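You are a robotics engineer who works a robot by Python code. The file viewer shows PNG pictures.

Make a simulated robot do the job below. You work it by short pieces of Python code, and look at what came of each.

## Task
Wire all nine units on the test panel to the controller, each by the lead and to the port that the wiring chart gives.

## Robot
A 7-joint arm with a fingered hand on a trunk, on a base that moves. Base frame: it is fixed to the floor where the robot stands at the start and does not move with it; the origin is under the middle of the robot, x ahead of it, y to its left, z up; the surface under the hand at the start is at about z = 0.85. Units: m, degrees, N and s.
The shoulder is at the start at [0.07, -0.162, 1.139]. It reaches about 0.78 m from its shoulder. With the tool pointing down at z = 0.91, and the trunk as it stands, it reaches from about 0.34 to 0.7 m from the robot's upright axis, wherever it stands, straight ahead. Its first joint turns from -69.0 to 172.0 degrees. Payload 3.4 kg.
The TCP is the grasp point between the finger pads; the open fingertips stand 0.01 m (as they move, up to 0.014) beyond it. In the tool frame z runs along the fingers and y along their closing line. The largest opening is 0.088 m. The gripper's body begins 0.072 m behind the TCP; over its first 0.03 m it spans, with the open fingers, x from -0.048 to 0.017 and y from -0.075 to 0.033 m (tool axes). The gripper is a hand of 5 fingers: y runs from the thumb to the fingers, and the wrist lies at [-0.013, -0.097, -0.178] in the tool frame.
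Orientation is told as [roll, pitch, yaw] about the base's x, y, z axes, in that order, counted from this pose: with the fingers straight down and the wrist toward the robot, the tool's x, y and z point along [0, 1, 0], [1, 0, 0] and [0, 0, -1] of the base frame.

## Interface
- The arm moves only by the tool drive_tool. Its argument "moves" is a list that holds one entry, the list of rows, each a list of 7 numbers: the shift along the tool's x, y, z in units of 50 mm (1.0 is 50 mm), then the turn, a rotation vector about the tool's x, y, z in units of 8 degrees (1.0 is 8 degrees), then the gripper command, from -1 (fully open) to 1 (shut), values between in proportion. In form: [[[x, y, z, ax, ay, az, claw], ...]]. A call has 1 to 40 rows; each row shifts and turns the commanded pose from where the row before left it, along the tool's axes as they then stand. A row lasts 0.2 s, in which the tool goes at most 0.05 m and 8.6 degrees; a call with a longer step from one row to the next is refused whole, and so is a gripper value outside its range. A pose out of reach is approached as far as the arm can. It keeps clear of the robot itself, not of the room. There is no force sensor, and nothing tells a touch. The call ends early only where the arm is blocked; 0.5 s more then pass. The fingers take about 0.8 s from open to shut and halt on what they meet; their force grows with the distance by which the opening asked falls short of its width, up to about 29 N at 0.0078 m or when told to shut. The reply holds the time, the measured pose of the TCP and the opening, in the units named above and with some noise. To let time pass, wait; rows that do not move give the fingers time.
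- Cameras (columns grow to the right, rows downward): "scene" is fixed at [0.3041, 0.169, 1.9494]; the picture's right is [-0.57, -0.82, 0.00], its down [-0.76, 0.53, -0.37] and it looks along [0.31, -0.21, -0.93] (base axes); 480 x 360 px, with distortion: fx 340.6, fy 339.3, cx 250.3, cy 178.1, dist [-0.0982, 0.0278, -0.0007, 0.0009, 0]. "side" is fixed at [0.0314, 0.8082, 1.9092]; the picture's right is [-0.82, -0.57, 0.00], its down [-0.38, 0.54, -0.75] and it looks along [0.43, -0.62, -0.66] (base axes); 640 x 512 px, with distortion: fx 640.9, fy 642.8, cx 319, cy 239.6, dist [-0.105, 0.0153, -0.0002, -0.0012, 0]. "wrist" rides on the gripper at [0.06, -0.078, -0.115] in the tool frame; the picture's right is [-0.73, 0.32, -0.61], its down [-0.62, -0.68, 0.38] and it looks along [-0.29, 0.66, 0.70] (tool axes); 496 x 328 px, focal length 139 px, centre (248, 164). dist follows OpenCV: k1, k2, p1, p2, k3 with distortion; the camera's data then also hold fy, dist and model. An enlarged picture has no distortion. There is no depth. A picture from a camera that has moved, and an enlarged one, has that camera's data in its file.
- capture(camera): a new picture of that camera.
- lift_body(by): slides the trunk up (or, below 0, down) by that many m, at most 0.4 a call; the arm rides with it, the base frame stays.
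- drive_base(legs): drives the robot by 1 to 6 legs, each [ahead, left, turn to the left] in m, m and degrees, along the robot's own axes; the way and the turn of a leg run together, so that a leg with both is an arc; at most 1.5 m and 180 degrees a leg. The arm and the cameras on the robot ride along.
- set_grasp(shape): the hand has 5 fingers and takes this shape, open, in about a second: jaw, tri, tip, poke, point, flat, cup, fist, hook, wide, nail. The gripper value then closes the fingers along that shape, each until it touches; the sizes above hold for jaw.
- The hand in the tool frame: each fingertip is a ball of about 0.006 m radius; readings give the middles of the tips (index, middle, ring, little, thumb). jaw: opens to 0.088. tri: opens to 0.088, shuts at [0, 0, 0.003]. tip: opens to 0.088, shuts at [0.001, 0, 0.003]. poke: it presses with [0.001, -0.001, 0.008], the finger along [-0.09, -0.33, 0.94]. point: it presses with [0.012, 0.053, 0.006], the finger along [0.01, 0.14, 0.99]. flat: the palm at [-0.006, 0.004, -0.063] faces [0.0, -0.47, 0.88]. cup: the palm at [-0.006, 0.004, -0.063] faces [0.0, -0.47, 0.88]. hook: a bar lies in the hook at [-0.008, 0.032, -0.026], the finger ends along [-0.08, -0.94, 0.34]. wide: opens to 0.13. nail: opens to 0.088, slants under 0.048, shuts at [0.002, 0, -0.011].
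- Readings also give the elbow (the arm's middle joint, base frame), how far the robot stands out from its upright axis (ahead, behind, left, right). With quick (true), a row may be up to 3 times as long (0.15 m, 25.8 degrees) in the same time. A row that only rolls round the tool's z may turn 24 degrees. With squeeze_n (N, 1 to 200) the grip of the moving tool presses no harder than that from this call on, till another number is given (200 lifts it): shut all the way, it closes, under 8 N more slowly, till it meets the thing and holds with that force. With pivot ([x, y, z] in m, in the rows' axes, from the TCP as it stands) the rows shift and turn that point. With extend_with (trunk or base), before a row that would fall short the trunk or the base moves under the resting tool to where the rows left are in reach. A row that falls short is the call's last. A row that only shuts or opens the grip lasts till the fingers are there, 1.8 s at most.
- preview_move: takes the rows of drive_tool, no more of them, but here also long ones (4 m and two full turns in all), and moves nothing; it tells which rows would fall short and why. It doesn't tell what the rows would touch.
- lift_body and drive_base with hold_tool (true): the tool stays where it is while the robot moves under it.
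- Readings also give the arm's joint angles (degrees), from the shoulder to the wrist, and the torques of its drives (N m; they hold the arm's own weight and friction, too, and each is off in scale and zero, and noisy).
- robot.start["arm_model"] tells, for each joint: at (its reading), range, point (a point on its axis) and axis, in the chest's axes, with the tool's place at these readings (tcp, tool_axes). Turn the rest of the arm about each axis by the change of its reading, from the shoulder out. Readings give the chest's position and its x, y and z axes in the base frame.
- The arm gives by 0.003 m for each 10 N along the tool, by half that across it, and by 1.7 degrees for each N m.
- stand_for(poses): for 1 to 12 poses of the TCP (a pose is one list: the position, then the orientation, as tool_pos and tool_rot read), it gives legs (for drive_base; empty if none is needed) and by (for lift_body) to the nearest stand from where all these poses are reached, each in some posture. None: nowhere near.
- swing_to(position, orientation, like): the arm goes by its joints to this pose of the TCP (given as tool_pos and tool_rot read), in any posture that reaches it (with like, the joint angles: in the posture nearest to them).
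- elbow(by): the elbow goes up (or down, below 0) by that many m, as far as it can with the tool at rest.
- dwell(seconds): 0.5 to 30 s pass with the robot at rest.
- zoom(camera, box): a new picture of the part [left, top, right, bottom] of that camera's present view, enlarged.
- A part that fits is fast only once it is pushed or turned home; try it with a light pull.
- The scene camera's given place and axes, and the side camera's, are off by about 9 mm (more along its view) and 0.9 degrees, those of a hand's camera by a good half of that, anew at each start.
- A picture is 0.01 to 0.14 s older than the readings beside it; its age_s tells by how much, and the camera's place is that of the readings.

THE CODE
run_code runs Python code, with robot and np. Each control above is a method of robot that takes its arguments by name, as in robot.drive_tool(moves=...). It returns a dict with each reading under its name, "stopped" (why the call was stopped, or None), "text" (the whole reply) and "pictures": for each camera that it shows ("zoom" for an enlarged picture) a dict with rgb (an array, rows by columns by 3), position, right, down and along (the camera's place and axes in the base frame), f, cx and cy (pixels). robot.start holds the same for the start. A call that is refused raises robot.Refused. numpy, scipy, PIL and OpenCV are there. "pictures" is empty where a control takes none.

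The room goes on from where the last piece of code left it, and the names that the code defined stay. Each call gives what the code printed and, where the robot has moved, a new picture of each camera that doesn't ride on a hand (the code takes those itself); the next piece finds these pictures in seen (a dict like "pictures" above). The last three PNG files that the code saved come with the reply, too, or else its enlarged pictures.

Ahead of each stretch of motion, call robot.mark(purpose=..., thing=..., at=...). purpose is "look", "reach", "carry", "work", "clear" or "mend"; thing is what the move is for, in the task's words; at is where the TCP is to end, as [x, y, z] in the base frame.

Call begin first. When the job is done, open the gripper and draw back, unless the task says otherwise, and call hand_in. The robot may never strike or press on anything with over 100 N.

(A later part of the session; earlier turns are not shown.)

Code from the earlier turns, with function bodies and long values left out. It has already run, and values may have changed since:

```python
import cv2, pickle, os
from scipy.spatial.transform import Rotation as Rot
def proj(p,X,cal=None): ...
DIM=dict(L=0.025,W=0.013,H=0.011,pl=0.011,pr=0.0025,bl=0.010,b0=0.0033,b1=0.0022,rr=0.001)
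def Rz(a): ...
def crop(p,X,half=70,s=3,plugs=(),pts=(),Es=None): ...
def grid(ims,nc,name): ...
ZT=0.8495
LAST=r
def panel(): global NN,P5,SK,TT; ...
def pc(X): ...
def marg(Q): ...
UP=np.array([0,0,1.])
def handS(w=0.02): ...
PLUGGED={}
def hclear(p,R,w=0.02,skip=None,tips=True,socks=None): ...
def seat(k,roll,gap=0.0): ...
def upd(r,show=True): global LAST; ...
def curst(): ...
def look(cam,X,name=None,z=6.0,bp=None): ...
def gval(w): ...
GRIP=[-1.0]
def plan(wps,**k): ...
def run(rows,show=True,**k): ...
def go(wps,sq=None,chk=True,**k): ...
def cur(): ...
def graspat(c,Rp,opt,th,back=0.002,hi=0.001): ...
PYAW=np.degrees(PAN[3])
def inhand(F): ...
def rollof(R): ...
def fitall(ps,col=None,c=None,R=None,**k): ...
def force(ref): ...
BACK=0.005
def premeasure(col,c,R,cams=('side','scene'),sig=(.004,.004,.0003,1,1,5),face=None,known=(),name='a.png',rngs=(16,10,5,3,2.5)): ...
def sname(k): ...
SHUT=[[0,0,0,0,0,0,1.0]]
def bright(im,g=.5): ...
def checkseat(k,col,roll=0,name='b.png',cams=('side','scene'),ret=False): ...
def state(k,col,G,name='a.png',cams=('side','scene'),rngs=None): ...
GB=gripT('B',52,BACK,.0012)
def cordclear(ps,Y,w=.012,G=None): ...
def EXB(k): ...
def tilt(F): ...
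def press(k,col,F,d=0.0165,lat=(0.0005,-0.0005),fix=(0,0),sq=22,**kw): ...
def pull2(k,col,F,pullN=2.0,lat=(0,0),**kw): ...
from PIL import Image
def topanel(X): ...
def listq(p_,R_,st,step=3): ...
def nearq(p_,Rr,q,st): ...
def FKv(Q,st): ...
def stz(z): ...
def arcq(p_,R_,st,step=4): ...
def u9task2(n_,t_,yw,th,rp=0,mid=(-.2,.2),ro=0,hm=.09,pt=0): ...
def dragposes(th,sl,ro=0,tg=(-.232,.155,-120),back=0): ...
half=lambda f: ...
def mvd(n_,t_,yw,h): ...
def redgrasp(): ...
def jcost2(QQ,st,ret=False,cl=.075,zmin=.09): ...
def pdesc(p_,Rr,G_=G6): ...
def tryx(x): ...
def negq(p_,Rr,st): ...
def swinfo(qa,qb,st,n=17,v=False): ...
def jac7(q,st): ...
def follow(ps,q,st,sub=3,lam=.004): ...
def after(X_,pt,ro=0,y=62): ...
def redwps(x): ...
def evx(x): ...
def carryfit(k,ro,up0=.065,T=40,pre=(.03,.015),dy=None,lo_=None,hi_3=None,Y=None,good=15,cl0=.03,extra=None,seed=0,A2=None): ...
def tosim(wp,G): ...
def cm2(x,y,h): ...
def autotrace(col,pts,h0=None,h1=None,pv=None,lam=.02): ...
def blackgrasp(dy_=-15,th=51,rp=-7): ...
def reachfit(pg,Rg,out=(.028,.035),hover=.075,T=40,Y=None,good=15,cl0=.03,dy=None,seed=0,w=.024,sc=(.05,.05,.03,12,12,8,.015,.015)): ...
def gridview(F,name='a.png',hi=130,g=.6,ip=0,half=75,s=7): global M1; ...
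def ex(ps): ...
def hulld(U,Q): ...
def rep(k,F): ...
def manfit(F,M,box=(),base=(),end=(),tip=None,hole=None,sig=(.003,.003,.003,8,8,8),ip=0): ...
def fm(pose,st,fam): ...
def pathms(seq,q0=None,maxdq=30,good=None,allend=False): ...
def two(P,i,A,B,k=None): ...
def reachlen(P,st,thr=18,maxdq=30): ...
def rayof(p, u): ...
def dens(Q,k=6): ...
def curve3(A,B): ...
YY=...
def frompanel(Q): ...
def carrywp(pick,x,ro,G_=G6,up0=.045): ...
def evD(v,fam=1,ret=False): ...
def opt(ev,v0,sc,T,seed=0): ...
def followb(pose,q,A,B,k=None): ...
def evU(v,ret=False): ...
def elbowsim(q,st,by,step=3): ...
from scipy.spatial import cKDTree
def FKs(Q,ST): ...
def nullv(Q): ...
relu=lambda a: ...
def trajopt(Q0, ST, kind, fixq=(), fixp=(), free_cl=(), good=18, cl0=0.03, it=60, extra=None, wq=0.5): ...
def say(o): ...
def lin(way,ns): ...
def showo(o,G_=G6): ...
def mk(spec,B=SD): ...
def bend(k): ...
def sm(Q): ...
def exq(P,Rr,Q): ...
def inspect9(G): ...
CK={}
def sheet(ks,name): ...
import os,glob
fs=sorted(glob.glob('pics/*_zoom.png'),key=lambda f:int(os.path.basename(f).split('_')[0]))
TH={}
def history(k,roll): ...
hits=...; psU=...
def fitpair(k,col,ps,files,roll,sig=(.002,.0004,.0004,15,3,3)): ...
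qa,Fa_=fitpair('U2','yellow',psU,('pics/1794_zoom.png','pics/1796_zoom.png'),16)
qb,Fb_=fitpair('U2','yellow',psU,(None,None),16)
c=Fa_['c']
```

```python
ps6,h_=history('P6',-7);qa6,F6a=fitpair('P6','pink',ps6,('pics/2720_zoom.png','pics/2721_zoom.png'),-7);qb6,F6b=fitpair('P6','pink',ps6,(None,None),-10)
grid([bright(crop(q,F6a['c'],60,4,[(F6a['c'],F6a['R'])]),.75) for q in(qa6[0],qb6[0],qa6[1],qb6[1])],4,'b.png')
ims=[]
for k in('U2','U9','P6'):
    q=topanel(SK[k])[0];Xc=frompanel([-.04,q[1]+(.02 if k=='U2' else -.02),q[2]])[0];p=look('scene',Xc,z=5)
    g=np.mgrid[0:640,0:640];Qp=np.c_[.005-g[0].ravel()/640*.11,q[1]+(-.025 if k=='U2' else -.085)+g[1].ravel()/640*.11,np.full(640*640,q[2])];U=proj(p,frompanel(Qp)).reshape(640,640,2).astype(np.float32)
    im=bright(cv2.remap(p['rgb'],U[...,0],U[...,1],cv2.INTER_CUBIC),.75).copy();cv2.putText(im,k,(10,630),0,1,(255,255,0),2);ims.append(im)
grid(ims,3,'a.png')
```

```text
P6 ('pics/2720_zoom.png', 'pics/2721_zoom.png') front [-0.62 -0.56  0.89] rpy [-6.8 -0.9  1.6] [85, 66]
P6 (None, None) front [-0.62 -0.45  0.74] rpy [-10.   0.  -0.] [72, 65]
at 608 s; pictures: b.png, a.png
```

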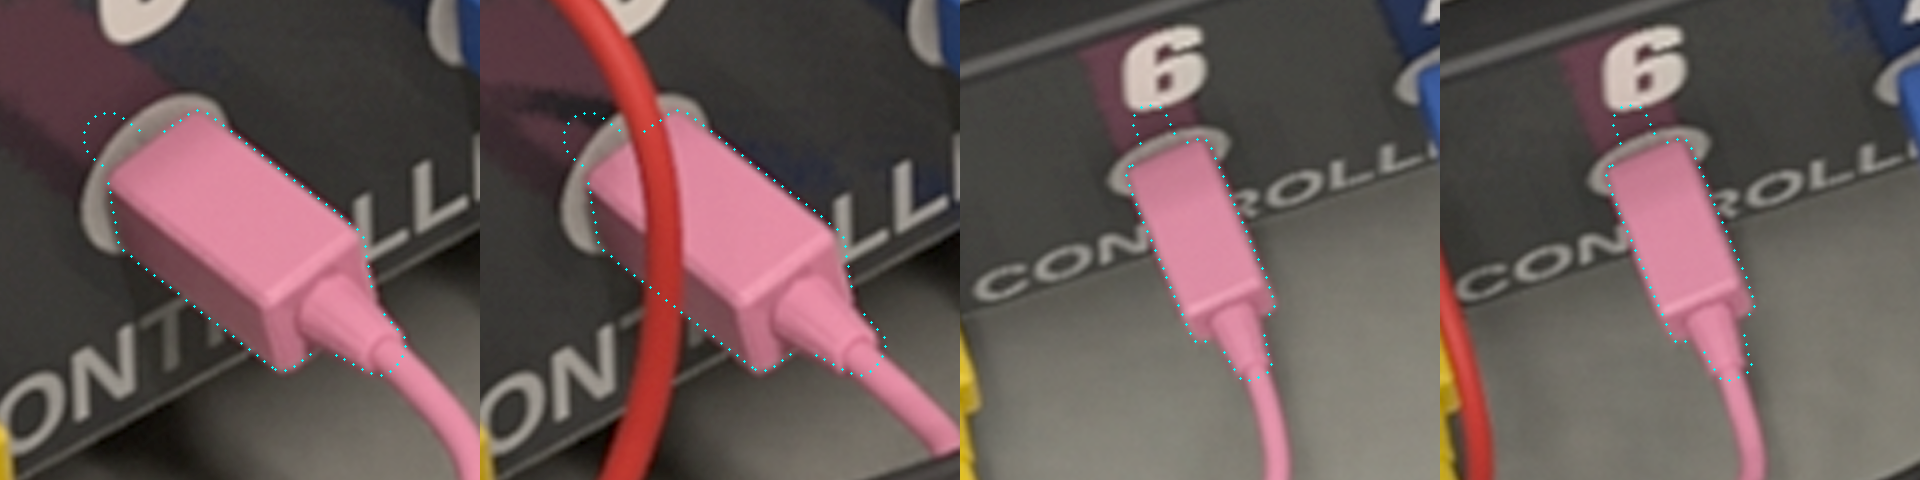

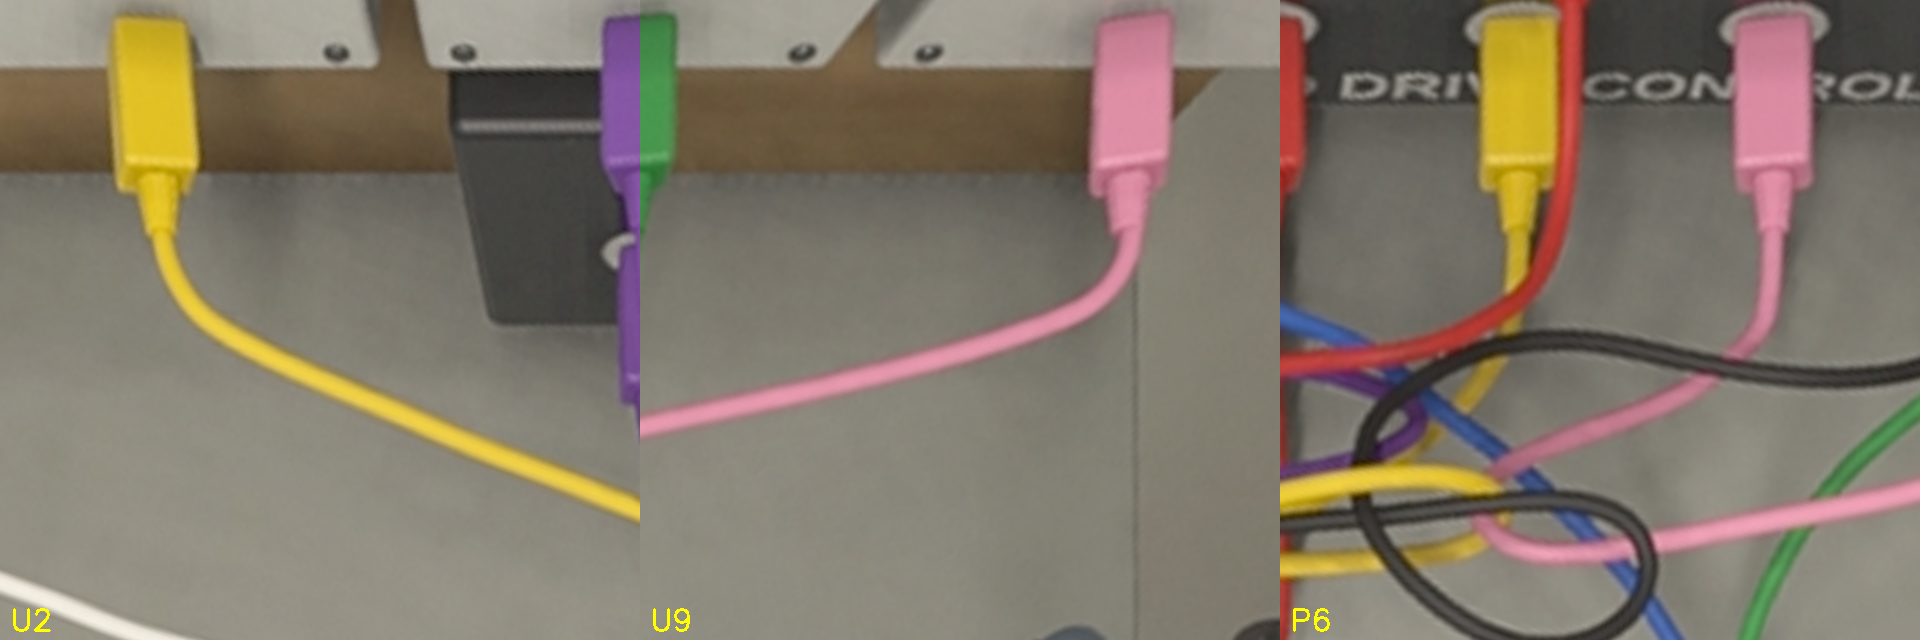

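```python
psU,_=history('U2',16);qs=[]
for p,f in zip(psU,('pics/1794_zoom.png','pics/1796_zoom.png')):
    old=np.asarray(Image.open(f).convert('RGB'));g=lambda a:cv2.cvtColor(a,cv2.COLOR_RGB2GRAY).astype(np.float32)/255
    m=np.zeros(old.shape[:2],np.uint8);u=proj(p,SK['U2']).astype(int);m[max(0,u[1]-150):u[1]-25,max(0,u[0]-120):u[0]+90]=1
    cc,W=cv2.findTransformECC(g(p['rgb']),g(old),np.eye(2,3,dtype=np.float32),cv2.MOTION_TRANSLATION,(3,100,1e-6),m,3);print(p['cam'],round(cc,4),W[:,2])
    q=dict(p);q['rgb']=cv2.warpAffine(old,W,old.shape[1::-1],flags=cv2.INTER_CUBIC|cv2.WARP_INVERSE_MAP);qs.append(q)
for sg in((.002,.0004,.0004,15,3,3),(.002,.002,.002,15,8,8)):
    fitpair('U2','yellow',qs,(None,None),16,sig=sg);fitpair('U2','yellow',psU,(None,None),16,sig=sg)
for k,ro_ in(('U2',16),('U9',-22),('P6',-11),('P5',-3)):checkseat(k,PLUGGED[k],ro_,None)
a=look('side',frompanel([-.02,0,.17])[0],z=1.7);Image.fromarray(bright(cv2.resize(a['rgb'],(1500,1200),interpolation=cv2.INTER_CUBIC),.8)).save('a.png')
print(robot.capture(camera='side')['text'][:400])
```

```text
side 0.999 [-0.4159  0.4818]
scene 0.9995 [-0.0141  0.5367]
U2 (None, None) front [-0.09  0.13 -0.09] rpy [15.  -1.2  0.7] [99, 65]
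U2 (None, None) front [-0.38  0.33  0.22] rpy [16.3 -0.5  4.1] [101, 65]
U2 (None, None) front [-0.04  0.15 -0.16] rpy [14.9 -1.1  0.7] [98, 66]
U2 (None, None) front [-0.32  0.36  0.17] rpy [16.2 -0.4  4.1] [101, 65]
U2 yellow front [-0.66  0.27  0.31] rpy [16.7 -0.1  3.8] [100, 65]
U9 pink front [ 0.44 -0.16 -0.01] rpy [-22.3  -0.8  -1.1] [86, 67]
P6 pink front [-0.22 -0.18  0.16] rpy [-9.4  0.3 -0.1] [74, 65]
P5 yellow front [ 0.05 -0.01  0.01] rpy [-2.8  0.2 -0.2] [79, 67]
taken
at 618 s; pictures: a.png
```

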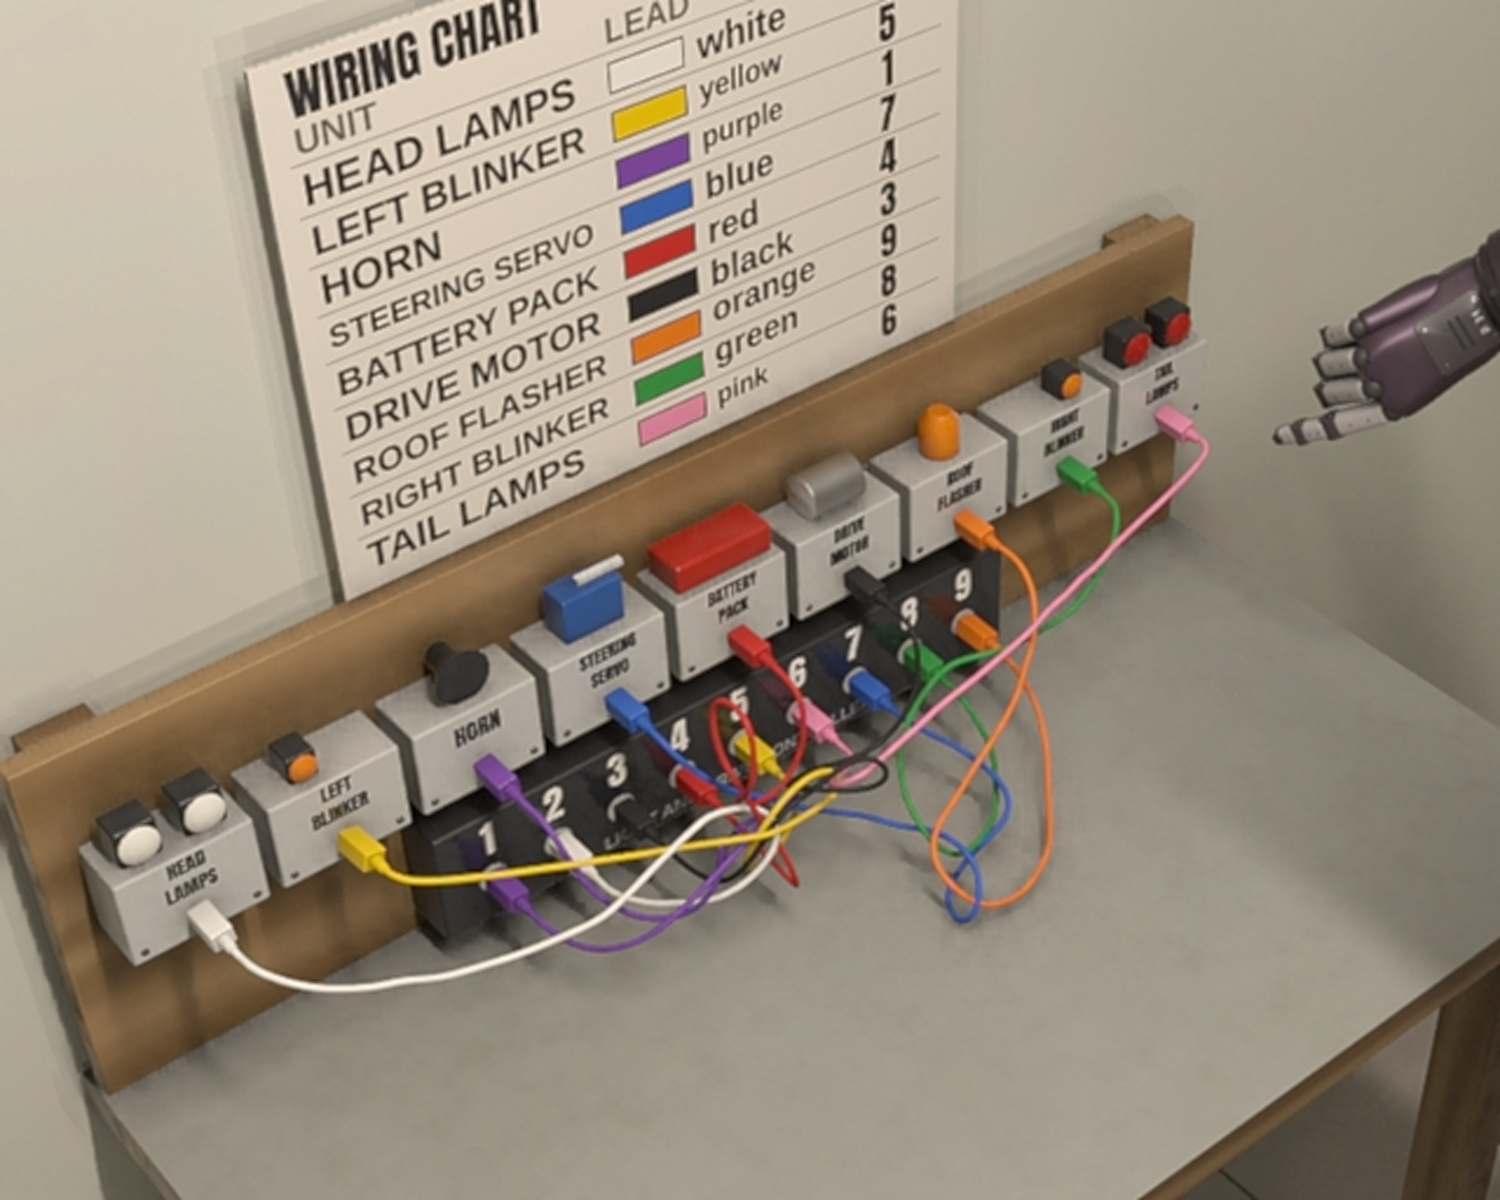

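```python
PSK={}
for k in CK:
    ro_=rollof(CK[k]['R']);ps_,h_=history(k,ro_);PSK[k]=ps_
    _,Fn=fitpair(k,PLUGGED[k],ps_,(None,None),ro_,sig=(.002,.002,.002,15,8,8))
    num=lambda f:int(f[5:].split('_')[0]);old=[[f for f,x in h if num(f)<3440] for h in h_];print('    earlier',old)
```

```text
U1 (None, None) front [-0.22 -0.04  0.16] rpy [-5.8  0.3  0.3] [106, 72]
    earlier [['pics/1964_zoom.png', 'pics/024_zoom.png'], ['pics/1965_zoom.png']]
U2 (None, None) front [-0.32  0.35  0.17] rpy [16.2 -0.4  4.1] [101, 65]
    earlier [['pics/1785_zoom.png', 'pics/1790_zoom.png', 'pics/1794_zoom.png', 'pics/1793_zoom.png', 'pics/1789_zoom.png', 'pics/1368_zoom.png'], ['pics/1786_zoom.png', 'pics/1792_zoom.png', 'pics/1791_zoom.png', 'pics/1795_zoom.png', 'pics/1796_zoom.png', 'pics/1370_zoom.png']]
U3 (None, None) front [ 0.06  0.02 -0.21] rpy [-9.5  0.5  0.1] [90, 70]
    earlier [['pics/2020_zoom.png', 'pics/1787_zoom.png', 'pics/1782_zoom.png', 'pics/1802_zoom.png', 'pics/1797_zoom.png', 'pics/1798_zoom.png', 'pics/1801_zoom.png'], ['pics/1788_zoom.png', 'pics/1783_zoom.png', 'pics/2021_zoom.png', 'pics/1799_zoom.png', 'pics/1800_zoom.png', 'pics/1804_zoom.png', 'pics/1803_zoom.png']]
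U4 (None, None) front [-0.42 -0.31  0.52] rpy [-2.8 -0.4  0.8] [97, 73]
    earlier [['pics/2172_zoom.png'], ['pics/2174_zoom.png']]
U5 (None, None) front [ 0.2   0.17 -0.28] rpy [-3.7  0.4 -0.4] [92, 72]
    earlier [['pics/3161_zoom.png'], ['pics/3162_zoom.png']]
U6 (None, None) front [ 0.44  0.2  -0.46] rpy [-4.4 -0.1 -0.9] [79, 62]
    earlier [['pics/3252_zoom.png'], ['pics/3254_zoom.png']]
U7 (None, None) front [ 0.08  0.18 -0.31] rpy [78.6 -0.7 -0.3] [88, 68]
    earlier [[], ['pics/2540_zoom.png', 'pics/2392_zoom.png']]
U8 (None, None) front [-0.03  0.16 -0.18] rpy [-16.    0.8  -2.1] [88, 67]
    earlier [['pics/2390_zoom.png'], ['pics/2392_zoom.png']]
U9 (None, None) front [ 0.34  0.18 -0.4 ] rpy [-22.1   0.1  -2. ] [88, 66]
    earlier [['pics/3382_zoom.png'], ['pics/3384_zoom.png', 'pics/3399_zoom.png', 'pics/3371_zoom.png']]
P1 (None, None) front [ 0.08  0.1  -0.46] rpy [ 5.6 -0.5  0.6] [86, 66]
    earlier [['pics/1662_zoom.png'], ['pics/1663_zoom.png']]
P2 (None, None) front [-0.95 -0.92  1.2 ] rpy [-0.4 -2.4  1.7] [83, 68]
    earlier [[], ['pics/946_zoom.png', 'pics/948_zoom.png']]
P3 (None, None) front [-0.17 -0.06  0.29] rpy [-1.2 -0.2  0.8] [62, 45]
    earlier [[], ['pics/1003_zoom.png']]
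P4 (None, None) front [ 0.45  0.35 -1.07] rpy [ 0.4  0.8 -0.3] [70, 67]
    earlier [[], []]
P5 (None, None) front [ 0.08  0.02 -0.01] rpy [-2.9  0.3 -0.3] [78, 67]
    earlier [[], ['pics/1380_zoom.png']]
P6 (None, None) front [-0.79 -0.54  0.95] rpy [-10.1  -0.1   0. ] [73, 65]
    earlier [['pics/2720_zoom.png'], ['pics/2721_zoom.png']]
P7 (None, None) front [ 0.29  0.33 -0.39] rpy [-3.6  0.5 -0. ] [89, 66]
    earlier [['pics/539_zoom.png'], ['pics/1382_zoom.png', 'pics/540_zoom.png']]
P8 (None, None) front [-0.27  0.23 -0.42] rpy [-3.7 -0.6 -2.8] [66, 65]
    earlier [[], ['pics/1384_zoom.png', 'pics/1386_zoom.png']]
P9 (None, None) front [-0.18 -0.13 -0.01] rpy [12.7 -1.3 -1. ] [79, 65]
    earlier [[], ['pics/1386_zoom.png', 'pics/1384_zoom.png']]
at 636 s; pictures: 3658_zoom.png, 3660_zoom.png, 3662_zoom.png
```

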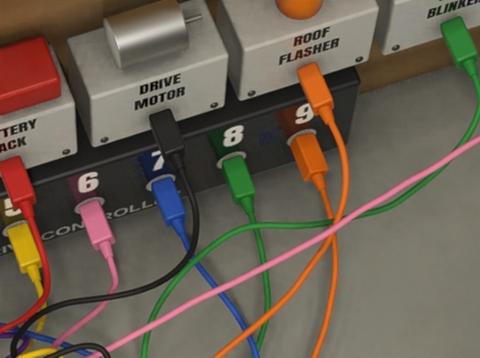

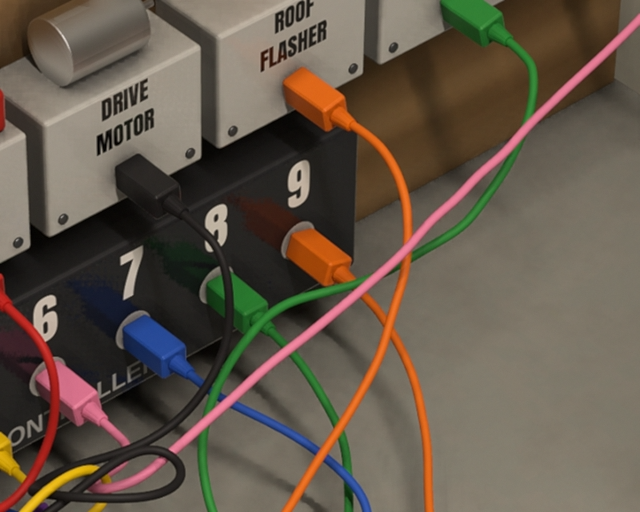

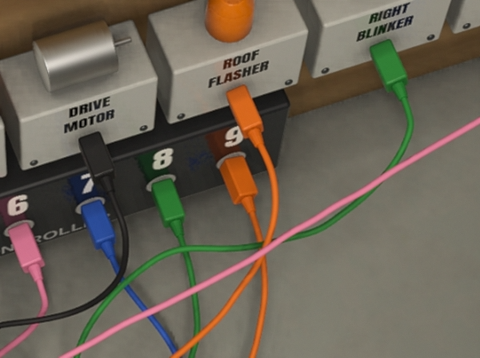

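```python
r=upd(robot.dwell(seconds=0.5)) if False else None
cY,RY=Fb_['c'],Fb_['R'];st=curst();q_=np.array(LAST['joint angles']);p,R_=cur()
cor=[dens([[-.035,-.257,.134],[-.055,-.24,.13],[-.09,-.15,.11],[-.115,-.05,.09],[-.11,0,.095]],10),dens([[-.035,.343,.134],[-.05,.33,.13],[-.11,0,.095]],20),dens([[-.035,-.343,.134],[-.08,-.31,.12],[-.11,-.22,.1],[-.11,-.1,.12],[-.11,-.05,.1]],10),dens([[-.035,-.172,.134],[-.09,-.165,.1],[-.11,-.1,.06]]),dens([[-.035,0,.134],[-.08,-.005,.13],[-.09,-.05,.12],[-.08,-.05,.165]]),dens([[-.035,.086,.134],[-.08,.07,.12],[-.1,0,.11]])]
YF=np.r_[frompanel(np.concatenate(cor)),YY['u78'],YY['blue']];KT=cKDTree(np.r_[YF,frompanel(np.concatenate([dens([[-.004,*topanel(SK[k])[0][1:]],[-.04,*topanel(SK[k])[0][1:]]]) for k in PLUGGED]))]);HS=handS(.04)
cs,Rs_=seat('U2',16,0.0002);Rs_=Rz(2)@Rs_;pgY,RgY,GY=graspat(cY,Rs_,'B',53,BACK,.0005);pre=(pgY-NN*.016+UP*.026,RgY)
print(hclear(pgY,RgY,.026,skip='U2'),cordclear([(pgY,RgY,0)],YF,.026));listq(pgY,RgY,st,step=3)
RES3=[];N=18
for qe in ([5,25,70,70,40,-30,-50],[-15,25,60,70,90,-30,-110],[5,25,70,70,-140,30,130]):
    qe=nearq(pgY,RgY,np.array(qe,float),st);Q0=lin([q_,qe],[N-1])
    def exq(P,Rr,Q):o=np.zeros((len(Q),1));o[1:N-4,0]=relu(ZT+.195-P[1:N-4,2])*300;return o
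    o=trajopt(Q0,[st]*N,'h'*(N-1),fixq=[(0,q_)],fixp=[(N-2,pre),(N-1,(pgY,RgY))],free_cl=(0,N-2,N-1),it=120,cl0=.045,cc0=.035,extra=exq,wq=.5,good=17);say(o);RES3.append(o)
RES3.sort(key=lambda o:o['cost']);showo(RES3[0],GY)
```

```text
(np.float64(0.010625161533582443), np.int64(5)) (np.float64(0.0153), 6, 0)
0 0 49 [ 20  28  51  61  35 -27 -91]
0 3 47 [  26   24   60   61   35  -31 -102]
0 6 45 [  31   22   68   61   33  -34 -112]
0 9 43 [  37   20   77   61   31  -38 -121]
0 12 40 [  43   19   85   61   28  -41 -130]
0 15 33 [  48   19   94   61   24  -44 -139]
0 18 25 [  54   20  103   61   20  -46 -147]
0 21 16 [  60   22  111   61   16  -48 -156]
0 24 8 [  65   24  120   61   11  -50 -164]
0 54 14 [  73   71 -133   61  -32  -37  111]
0 57 40 [  57   74 -107   61  -34  -33  101]
0 60 49 [ 36  74 -76  61 -35 -30  91]
0 63 49 [ 19  72 -49  61 -35 -26  79]
0 66 49 [  9  67 -29  61 -33 -22  66]
0 69 49 [  4  62 -14  61 -28 -19  50]
0 72 49 [  3  57  -2  61 -19 -16  29]
0 75 49 [  3  51   8  61  -5 -15   5]
0 78 49 [  5  46  17  61  10 -15 -21]
0 81 49 [  8  40  26  61  22 -17 -44]
0 84 49 [ 12  36  34  61  30 -20 -63]
0 87 49 [ 16  31  43  61  34 -23 -78]
1 0 19 [  20   28   51   61 -145   27   89]
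1 3 19 [  26   24   60   61 -145   31   78]
1 6 17 [  31   22   68   61 -147   34   68]
1 9 15 [  37   20   77   61 -149   38   59]
1 12 12 [  43   19   85   61 -152   41   50]
1 15 8 [  48   19   94   61 -156   44   41]
1 18 4 [  54   20  103   61 -160   46   33]
1 55 17 [  69   73 -125   61  147   36  -73]
1 58 19 [ 50  75 -97  61 145  32 -82]
1 61 19 [ 30  74 -66  61 145  28 -93]
1 64 19 [  15   70  -42   61  145   24 -105]
1 67 16 [   7   66  -24   61  148   21 -119]
1 70 9 [   4   60  -10   61  155   18 -137]
1 82 9 [   9   39   29   61 -155   18  129]
1 85 15 [  13   34   37   61 -149   21  112]
1 88 19 [  17   30   46   61 -145   24   98]
{'cost': 90.015, 'L': 0.685, 'rot': 39.2, 'm': 3.941, 'cl': 0.045, 'cc': 0.035, 'hz': 0.013}
{'cost': 89.958, 'L': 0.685, 'rot': 39.761, 'm': 3.941, 'cl': 0.045, 'cc': 0.035, 'hz': 0.012}
{'cost': 119.849, 'L': 0.704, 'rot': 132.743, 'm': 3.944, 'cl': 0.044, 'cc': 0.035, 'hz': 0.02}
  [ -48   -1  114  103   86  -77 -122] [-0.14   0.343  0.229] [  5.  -0. -14.] 1.125
h [ -40    7  108   99   74  -65 -119] [-0.063  0.297  0.213] [ -1.  -7. -12.] 1.097
h [ -37    8  105  102   71  -64 -115] [-0.06   0.261  0.211] [ -1.  -7. -10.] 1.087
h [ -33    9  102  105   67  -63 -111] [-0.058  0.225  0.209] [-1. -7. -8.] 1.077
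h [ -30   10   99  107   64  -63 -107] [-0.057  0.189  0.207] [-0. -7. -6.] 1.068
h [ -27   11   96  109   61  -62 -104] [-0.056  0.152  0.205] [ 0. -7. -3.] 1.06
h [ -23   12   92  110   57  -62 -101] [-0.055  0.116  0.203] [ 1. -6. -1.] 1.052
h [-19  13  89 110  53 -61 -98] [-0.054  0.079  0.202] [ 1. -6.  1.] 1.046
h [-15  14  85 110  49 -60 -96] [-0.053  0.043  0.201] [ 1. -6.  3.] 1.041
h [-11  15  81 109  46 -59 -94] [-0.053  0.006  0.2  ] [ 2. -5.  5.] 1.038
h [ -6  16  77 108  42 -58 -92] [-0.053 -0.031  0.2  ] [ 2. -5.  7.] 1.036
h [ -1  16  73 106  38 -57 -90] [-0.053 -0.068  0.201] [ 2. -4.  9.] 1.036
h [  4  17  70 102  35 -55 -89] [-0.053 -0.106  0.198] [ 2. -4. 10.] 1.038
h [  9  17  66  98  31 -52 -89] [-0.054 -0.144  0.195] [ 2. -3. 12.] 1.042
h [ 13  17  63  92  28 -48 -89] [-0.055 -0.183  0.184] [ 2. -2. 14.] 1.048
h [ 19  17  60  85  26 -43 -89] [-0.054 -0.22   0.174] [ 2. -1. 15.] 1.057
h [ 24  22  58  71  27 -36 -91] [-0.036 -0.256  0.164] [ 2. -0. 16.] 1.077
h [ 23  26  56  61  35 -29 -97] [-0.02  -0.256  0.138] [ 2.  0. 16.] 1.085
at 638 s; pictures: none, as the robot has not moved
```

```python
wpY=[(p-TT*.1+NN*.035-UP*.008,Rot.from_matrix([R_,R_,R_,RgY]).mean().as_matrix(),gval(.06)),(pgY-NN*.06+UP*.068+TT*.09,RgY,gval(.028)),(pre[0]-NN*.012+UP*.015,RgY,gval(.026)),(*pre,gval(.026))]
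ps_,rows=plan(wpY,v=.036,rnd=.04);Qf=follow(ps_,q_,st);print(len(rows),Qf[-1].round(),marg(Qf).round(),min(cordclear([x],YF,(1-x[2])*.044)[0] for x in ps_),min(hclear(a,b,(1-g)*.044)[0] for a,b,g in ps_),FKv(Qf,st)[3][:,2].min())
robot.mark(purpose='mend',thing='plug of the yellow lead in '+sname('U2')+', pulled askew by its cord',at=[float(a) for a in pgY])
if min(cordclear([x],YF,(1-x[2])*.044)[0] for x in ps_)>.02 and go(wpY,v=.036,rnd=.04):
    F=premeasure('yellow',cY,RY,sig=(.0005,.0005,.0005,3,1,1),face=EXB('U2'),rngs=(12,8,5,3,2.5))
```

```text
20 [ 27.  20.  62.  71.  27. -38. -97.] [ 4.  4.  5.  5.  5.  5.  6.  6.  7.  8.  9. 12. 14. 18. 22. 27. 32. 37. 41. 43.] 0.0224 0.017376018601888824 1.0281097699997752
t 645.0 stop None pos [0.7799, 0.1972, 1.0157] rot [-52.9, -15.9, 77.0] w 0.0253 q [17.9, 24.3, 51.1, 73.7, 26.4, -34.2, -80.0] base [0.0308, -0.0698, 75.3] chest z 1.3246
err n,t,z mm [-1.77  1.03  0.61] rot [-0.11  0.15  0.19]
cam shift [-0.23 -0.72 -0.75] sd [0.2  0.2  0.08] face [(83, 0.27), (325, 0.22), (105, 0.24), (287, 0.31)]
plug [('wrist', 133, 0.26), ('side', 42, 0.44), ('scene', 0, None), ('wrist', 0, None), ('wrist', 0, None), ('wrist', 91, 0.16)] sd [0.14 0.05 0.06 0.65 0.19 0.18]
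plug moved mm [ 0.4  0.1 -0.2] turned [-0.1 -0.4  0.2]
at 645 s; pictures: scene, side, a.png
```

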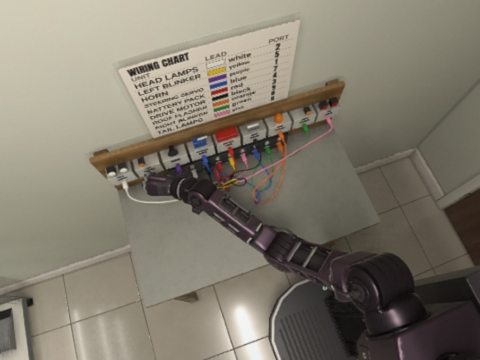

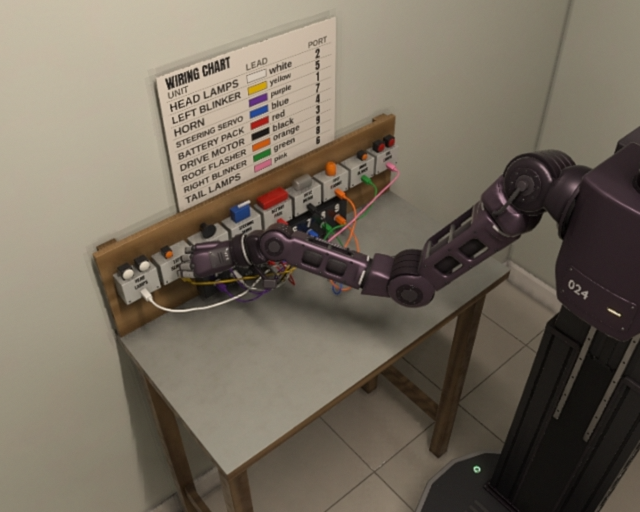

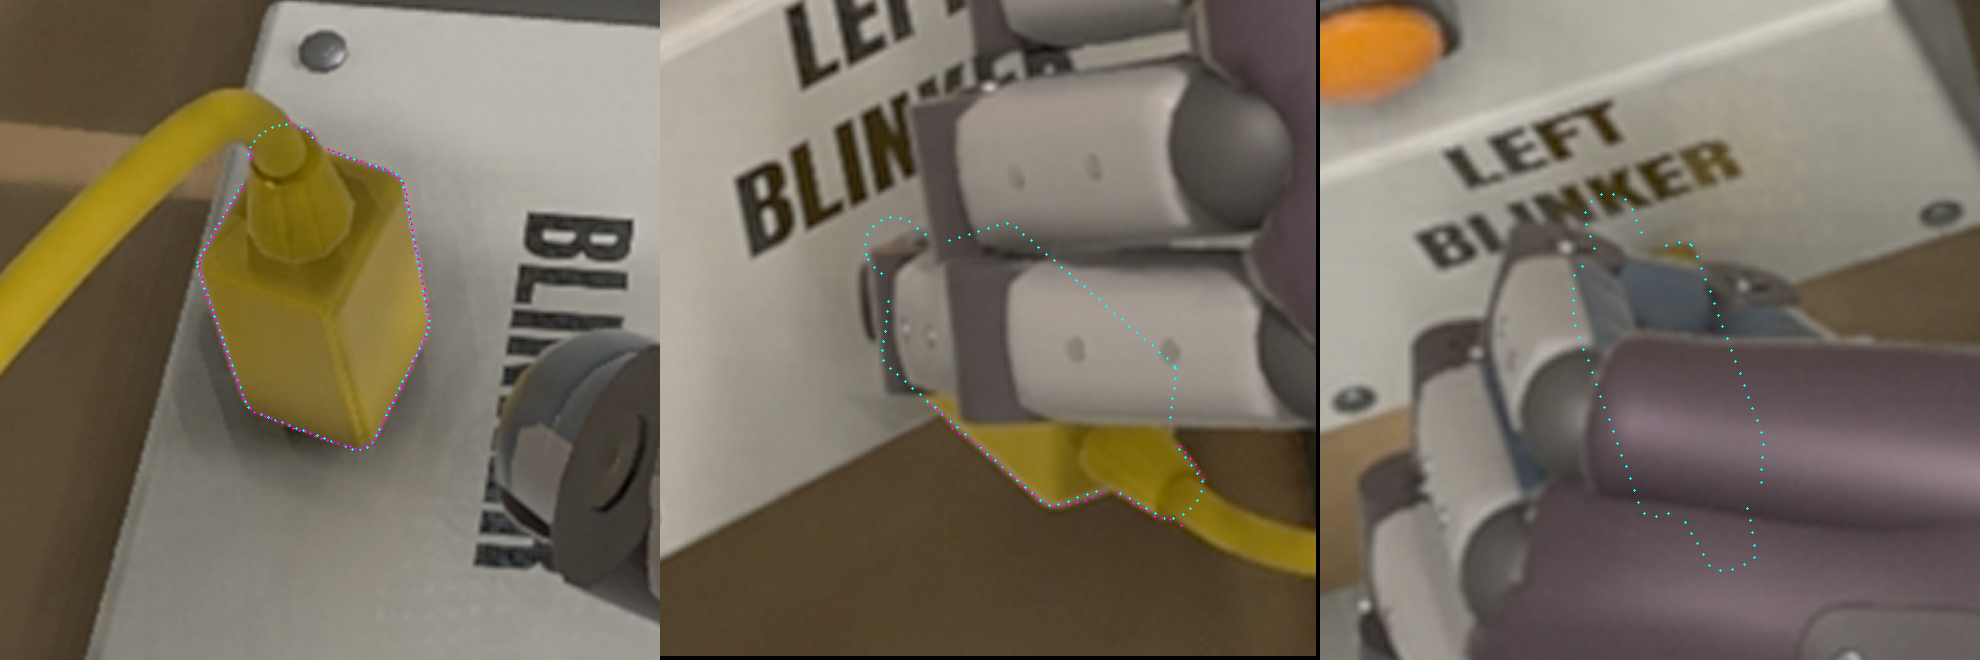

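```python
cs,Rs_=seat('U2',16,0.0002);pgY,RgY,GY=graspat(cs+TT*.0005,Rs_,'B',53,BACK,.0008)
robot.mark(purpose='mend',thing='plug of the yellow lead in '+sname('U2')+', pulled askew by its cord',at=[float(a) for a in pgY])
ps_,rows=plan([(pgY+Rs_[:,2]*.012-NN*.004,RgY),(pgY,RgY)],v=.01,rnd=.008);run(rows+[[0,0,0,0,0,0,GRIP[0]]]);TREF=np.array(LAST['joint torques'])
run(SHUT*4,squeeze_n=8);print('force',force(TREF),LAST['fingertips'][0],LAST['fingertips'][4])
p,R_=cur();F=state('U2','yellow',(R_.T@(cs-p),R_.T@Rs_),cams=());G2=inhand(F)
print('vs usual',((G2[0]-GB[0])@GB[1]*1e3).round(1),Rot.from_matrix(GB[1].T@G2[1]).as_euler('xyz',degrees=True).round(1),tilt(F)*1e3)
```

```text
t 646.6 stop None pos [0.7992, 0.1947, 0.9889] rot [-53.3, -16.2, 74.9] w 0.0253 q [19.0, 27.2, 49.0, 62.3, 29.9, -24.7, -82.6] base [0.0308, -0.0698, 75.3] chest z 1.3246
t 648.3 stop None pos [0.7993, 0.1951, 0.9888] rot [-53.2, -16.2, 74.9] w 0.0086 q [19.0, 27.3, 48.9, 62.3, 30.0, -24.8, -82.6] base [0.0308, -0.0698, 75.3] chest z 1.3246
force [-4.   4.4  1.6] [0.0004, 0.008, 0.0036] [-0.0004, -0.0115, 0.0016]
front by hand n,t,z [0.13 1.43 0.78]
front by sight [-0.68  0.27  0.17] rpy [17.8 -0.6  3.7] [56, 0, 0, 42]
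vs usual [-1.4 -0.3  0.6] [1.8 1.6 3.6] [ 1.9226 -0.0905]
at 648 s; pictures: scene, side, a.png
```

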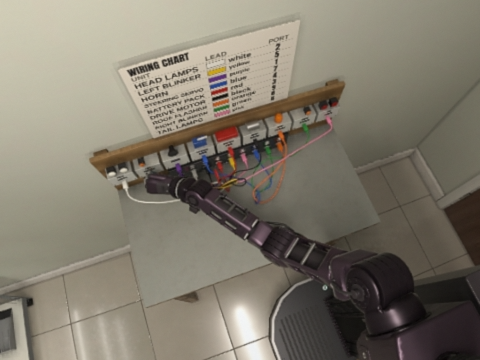

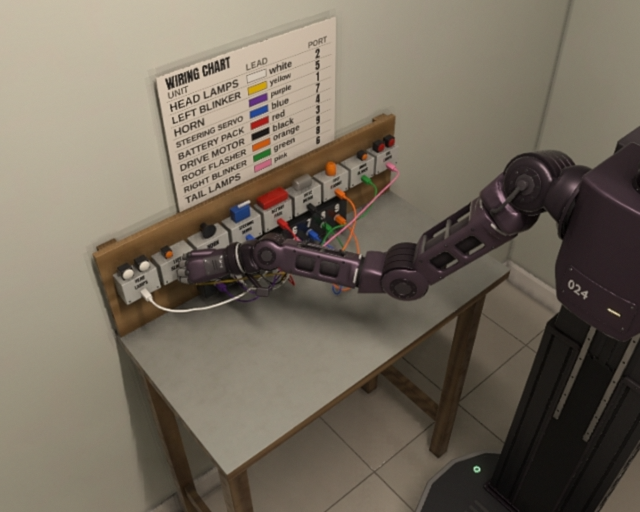

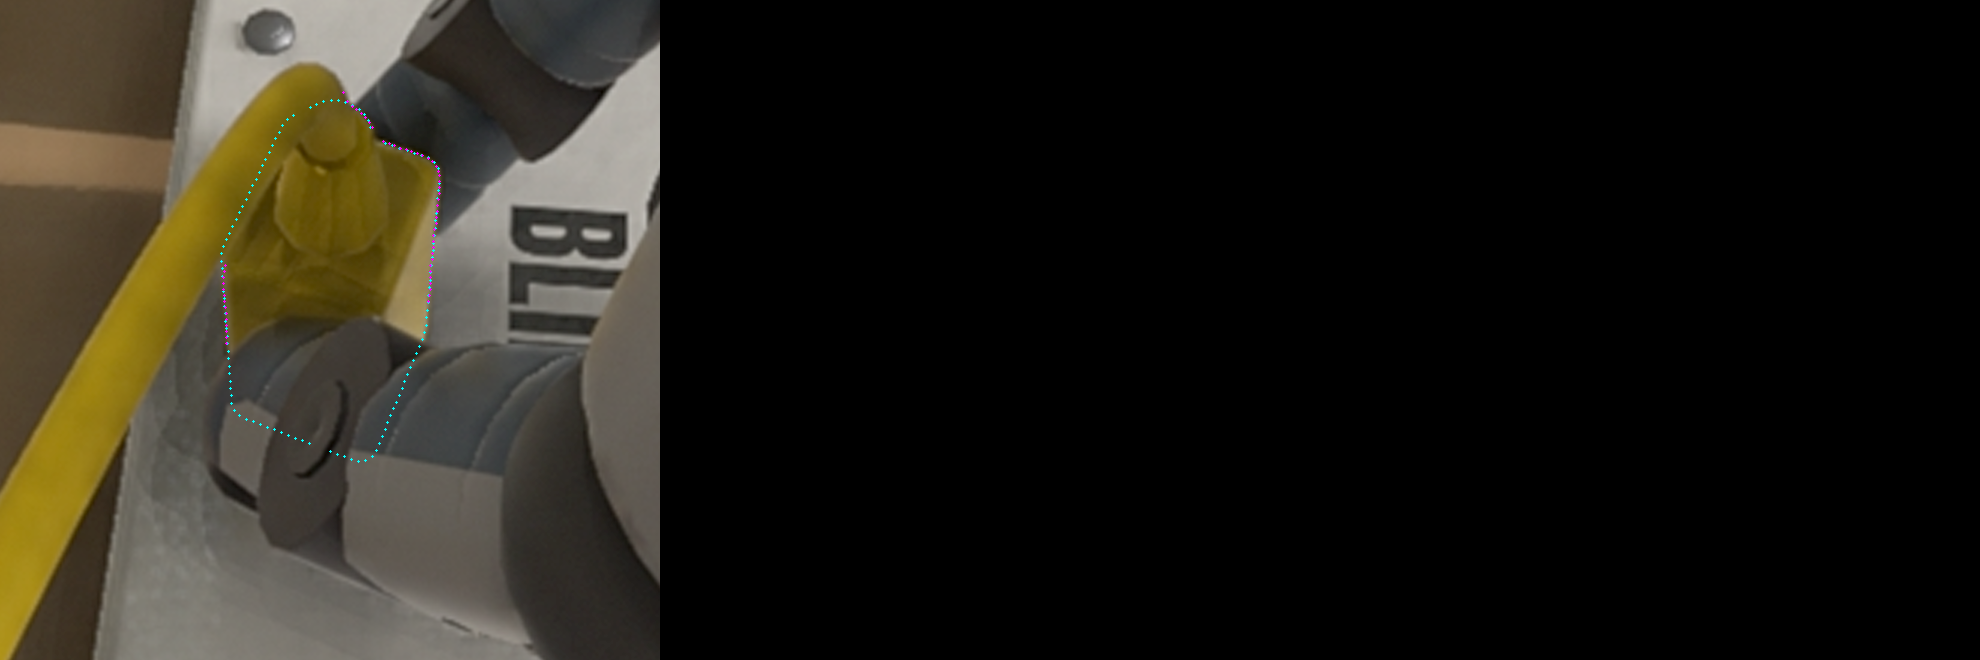

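```python
F=press('U2','yellow',F,d=0.0115,fix=(-.003,-.0006),lat=(-.001,-.0004),cams=());G2=inhand(F)
print('vs usual',((G2[0]-GB[0])@GB[1]*1e3).round(1),Rot.from_matrix(GB[1].T@G2[1]).as_euler('xyz',degrees=True).round(1),tilt(F)*1e3)
```

```text
t 649.4 stop None pos [0.8035, 0.1976, 0.9886] rot [-53.0, -16.0, 74.8] w 0.0062 q [20.2, 29.5, 47.1, 57.7, 32.1, -23.1, -83.4] base [0.0305, -0.0698, 75.3] chest z 1.3257
force [15.3 -4.3 -2.3] tips [0.0007, 0.0062, 0.0023] [0.0005, -0.0133, 0.0018]
front by hand n,t,z [ 2.02 -2.69 -0.31]
front by sight [ 0.26 -1.49 -0.13] rpy [17.  -2.   1.8] [75, 0, 0, 60]
pinch in plug frame [-1.8  1.2  0.5]
vs usual [-3.2 -1.1  0.7] [ 1.1 -0.5  2.2] [-0.6705 -1.0137]
at 649 s; pictures: scene, side, a.png
```

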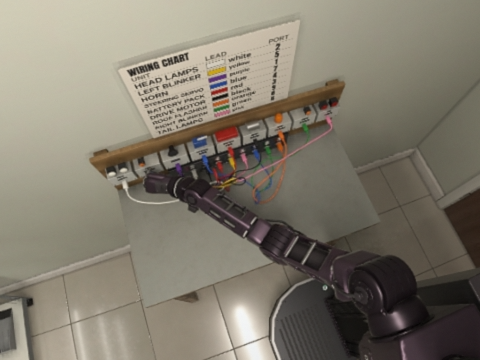

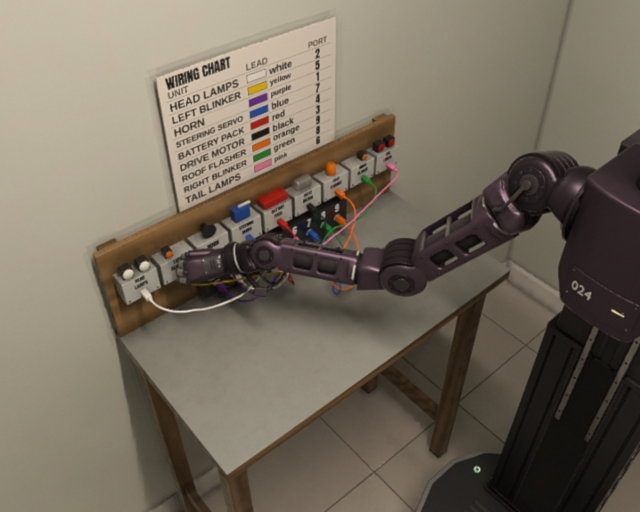

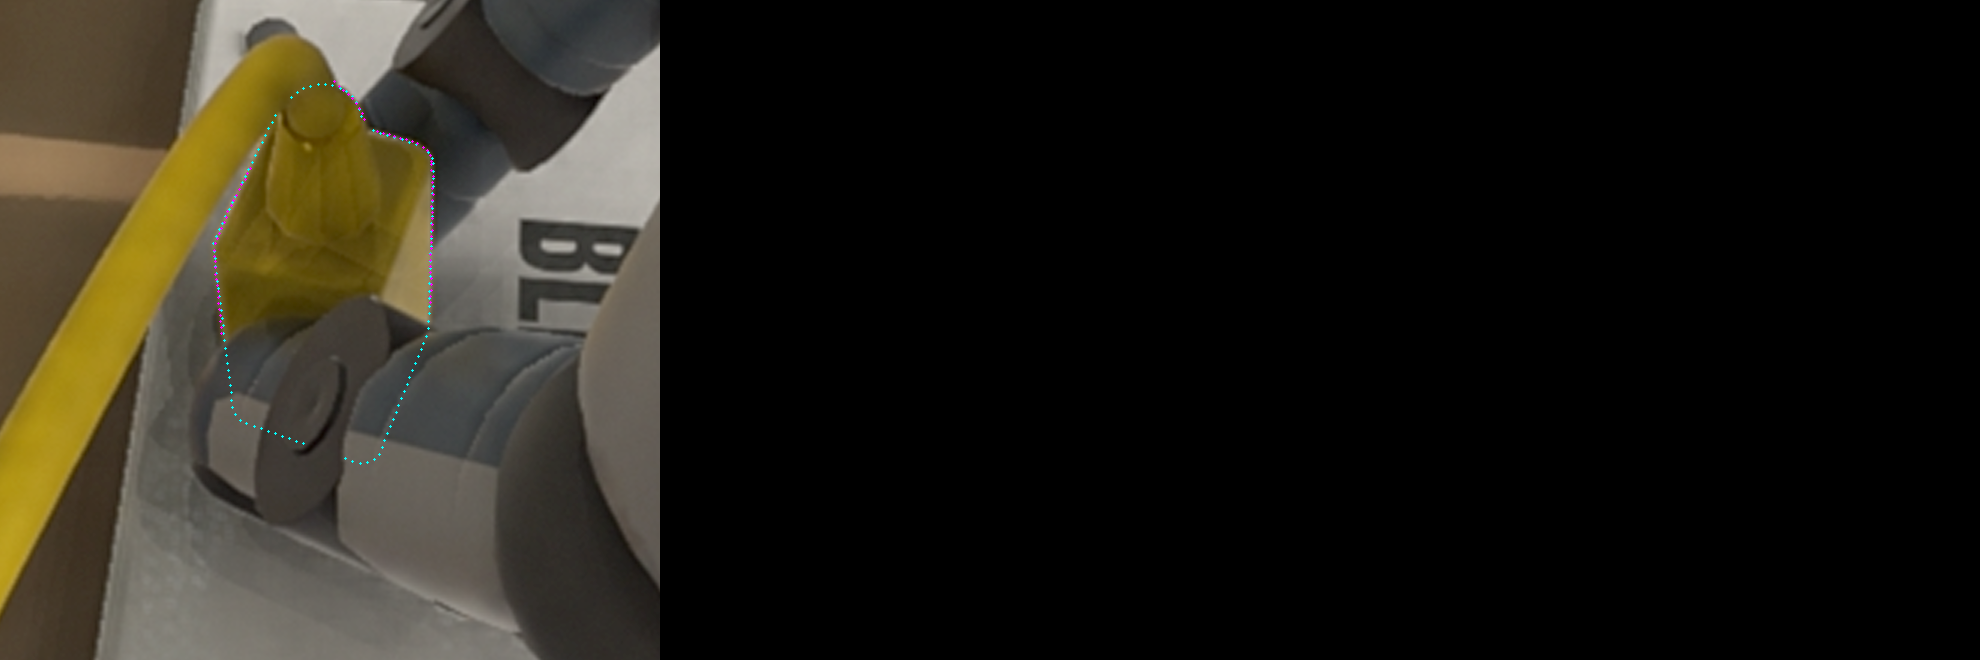

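```python
F=pull2('U2','yellow',F,pullN=4.0,lat=(.002,.0008),cams=());print(tilt(F)*1e3,LAST['fingertips'][0],LAST['fingertips'][4])
```

```text
t 651.2 stop None pos [0.8006, 0.1971, 0.9888] rot [-53.2, -16.1, 74.9] w 0.0053 q [20.3, 26.9, 49.8, 61.6, 29.8, -25.1, -84.2] base [0.0308, -0.0698, 75.3] chest z 1.3248
pull force [-6.4  1.3  2.1]
front by hand n,t,z [-0.65  1.08  1.37]
front by sight [-1.26  0.33  0.17] rpy [14.2 -0.9  1.3] [57, 0, 0, 45]
[ 0.9184 -0.227 ] [0.0005, 0.007, 0.0034] [-0.0003, -0.012, 0.0018]
at 652 s; pictures: scene, side, a.png
```

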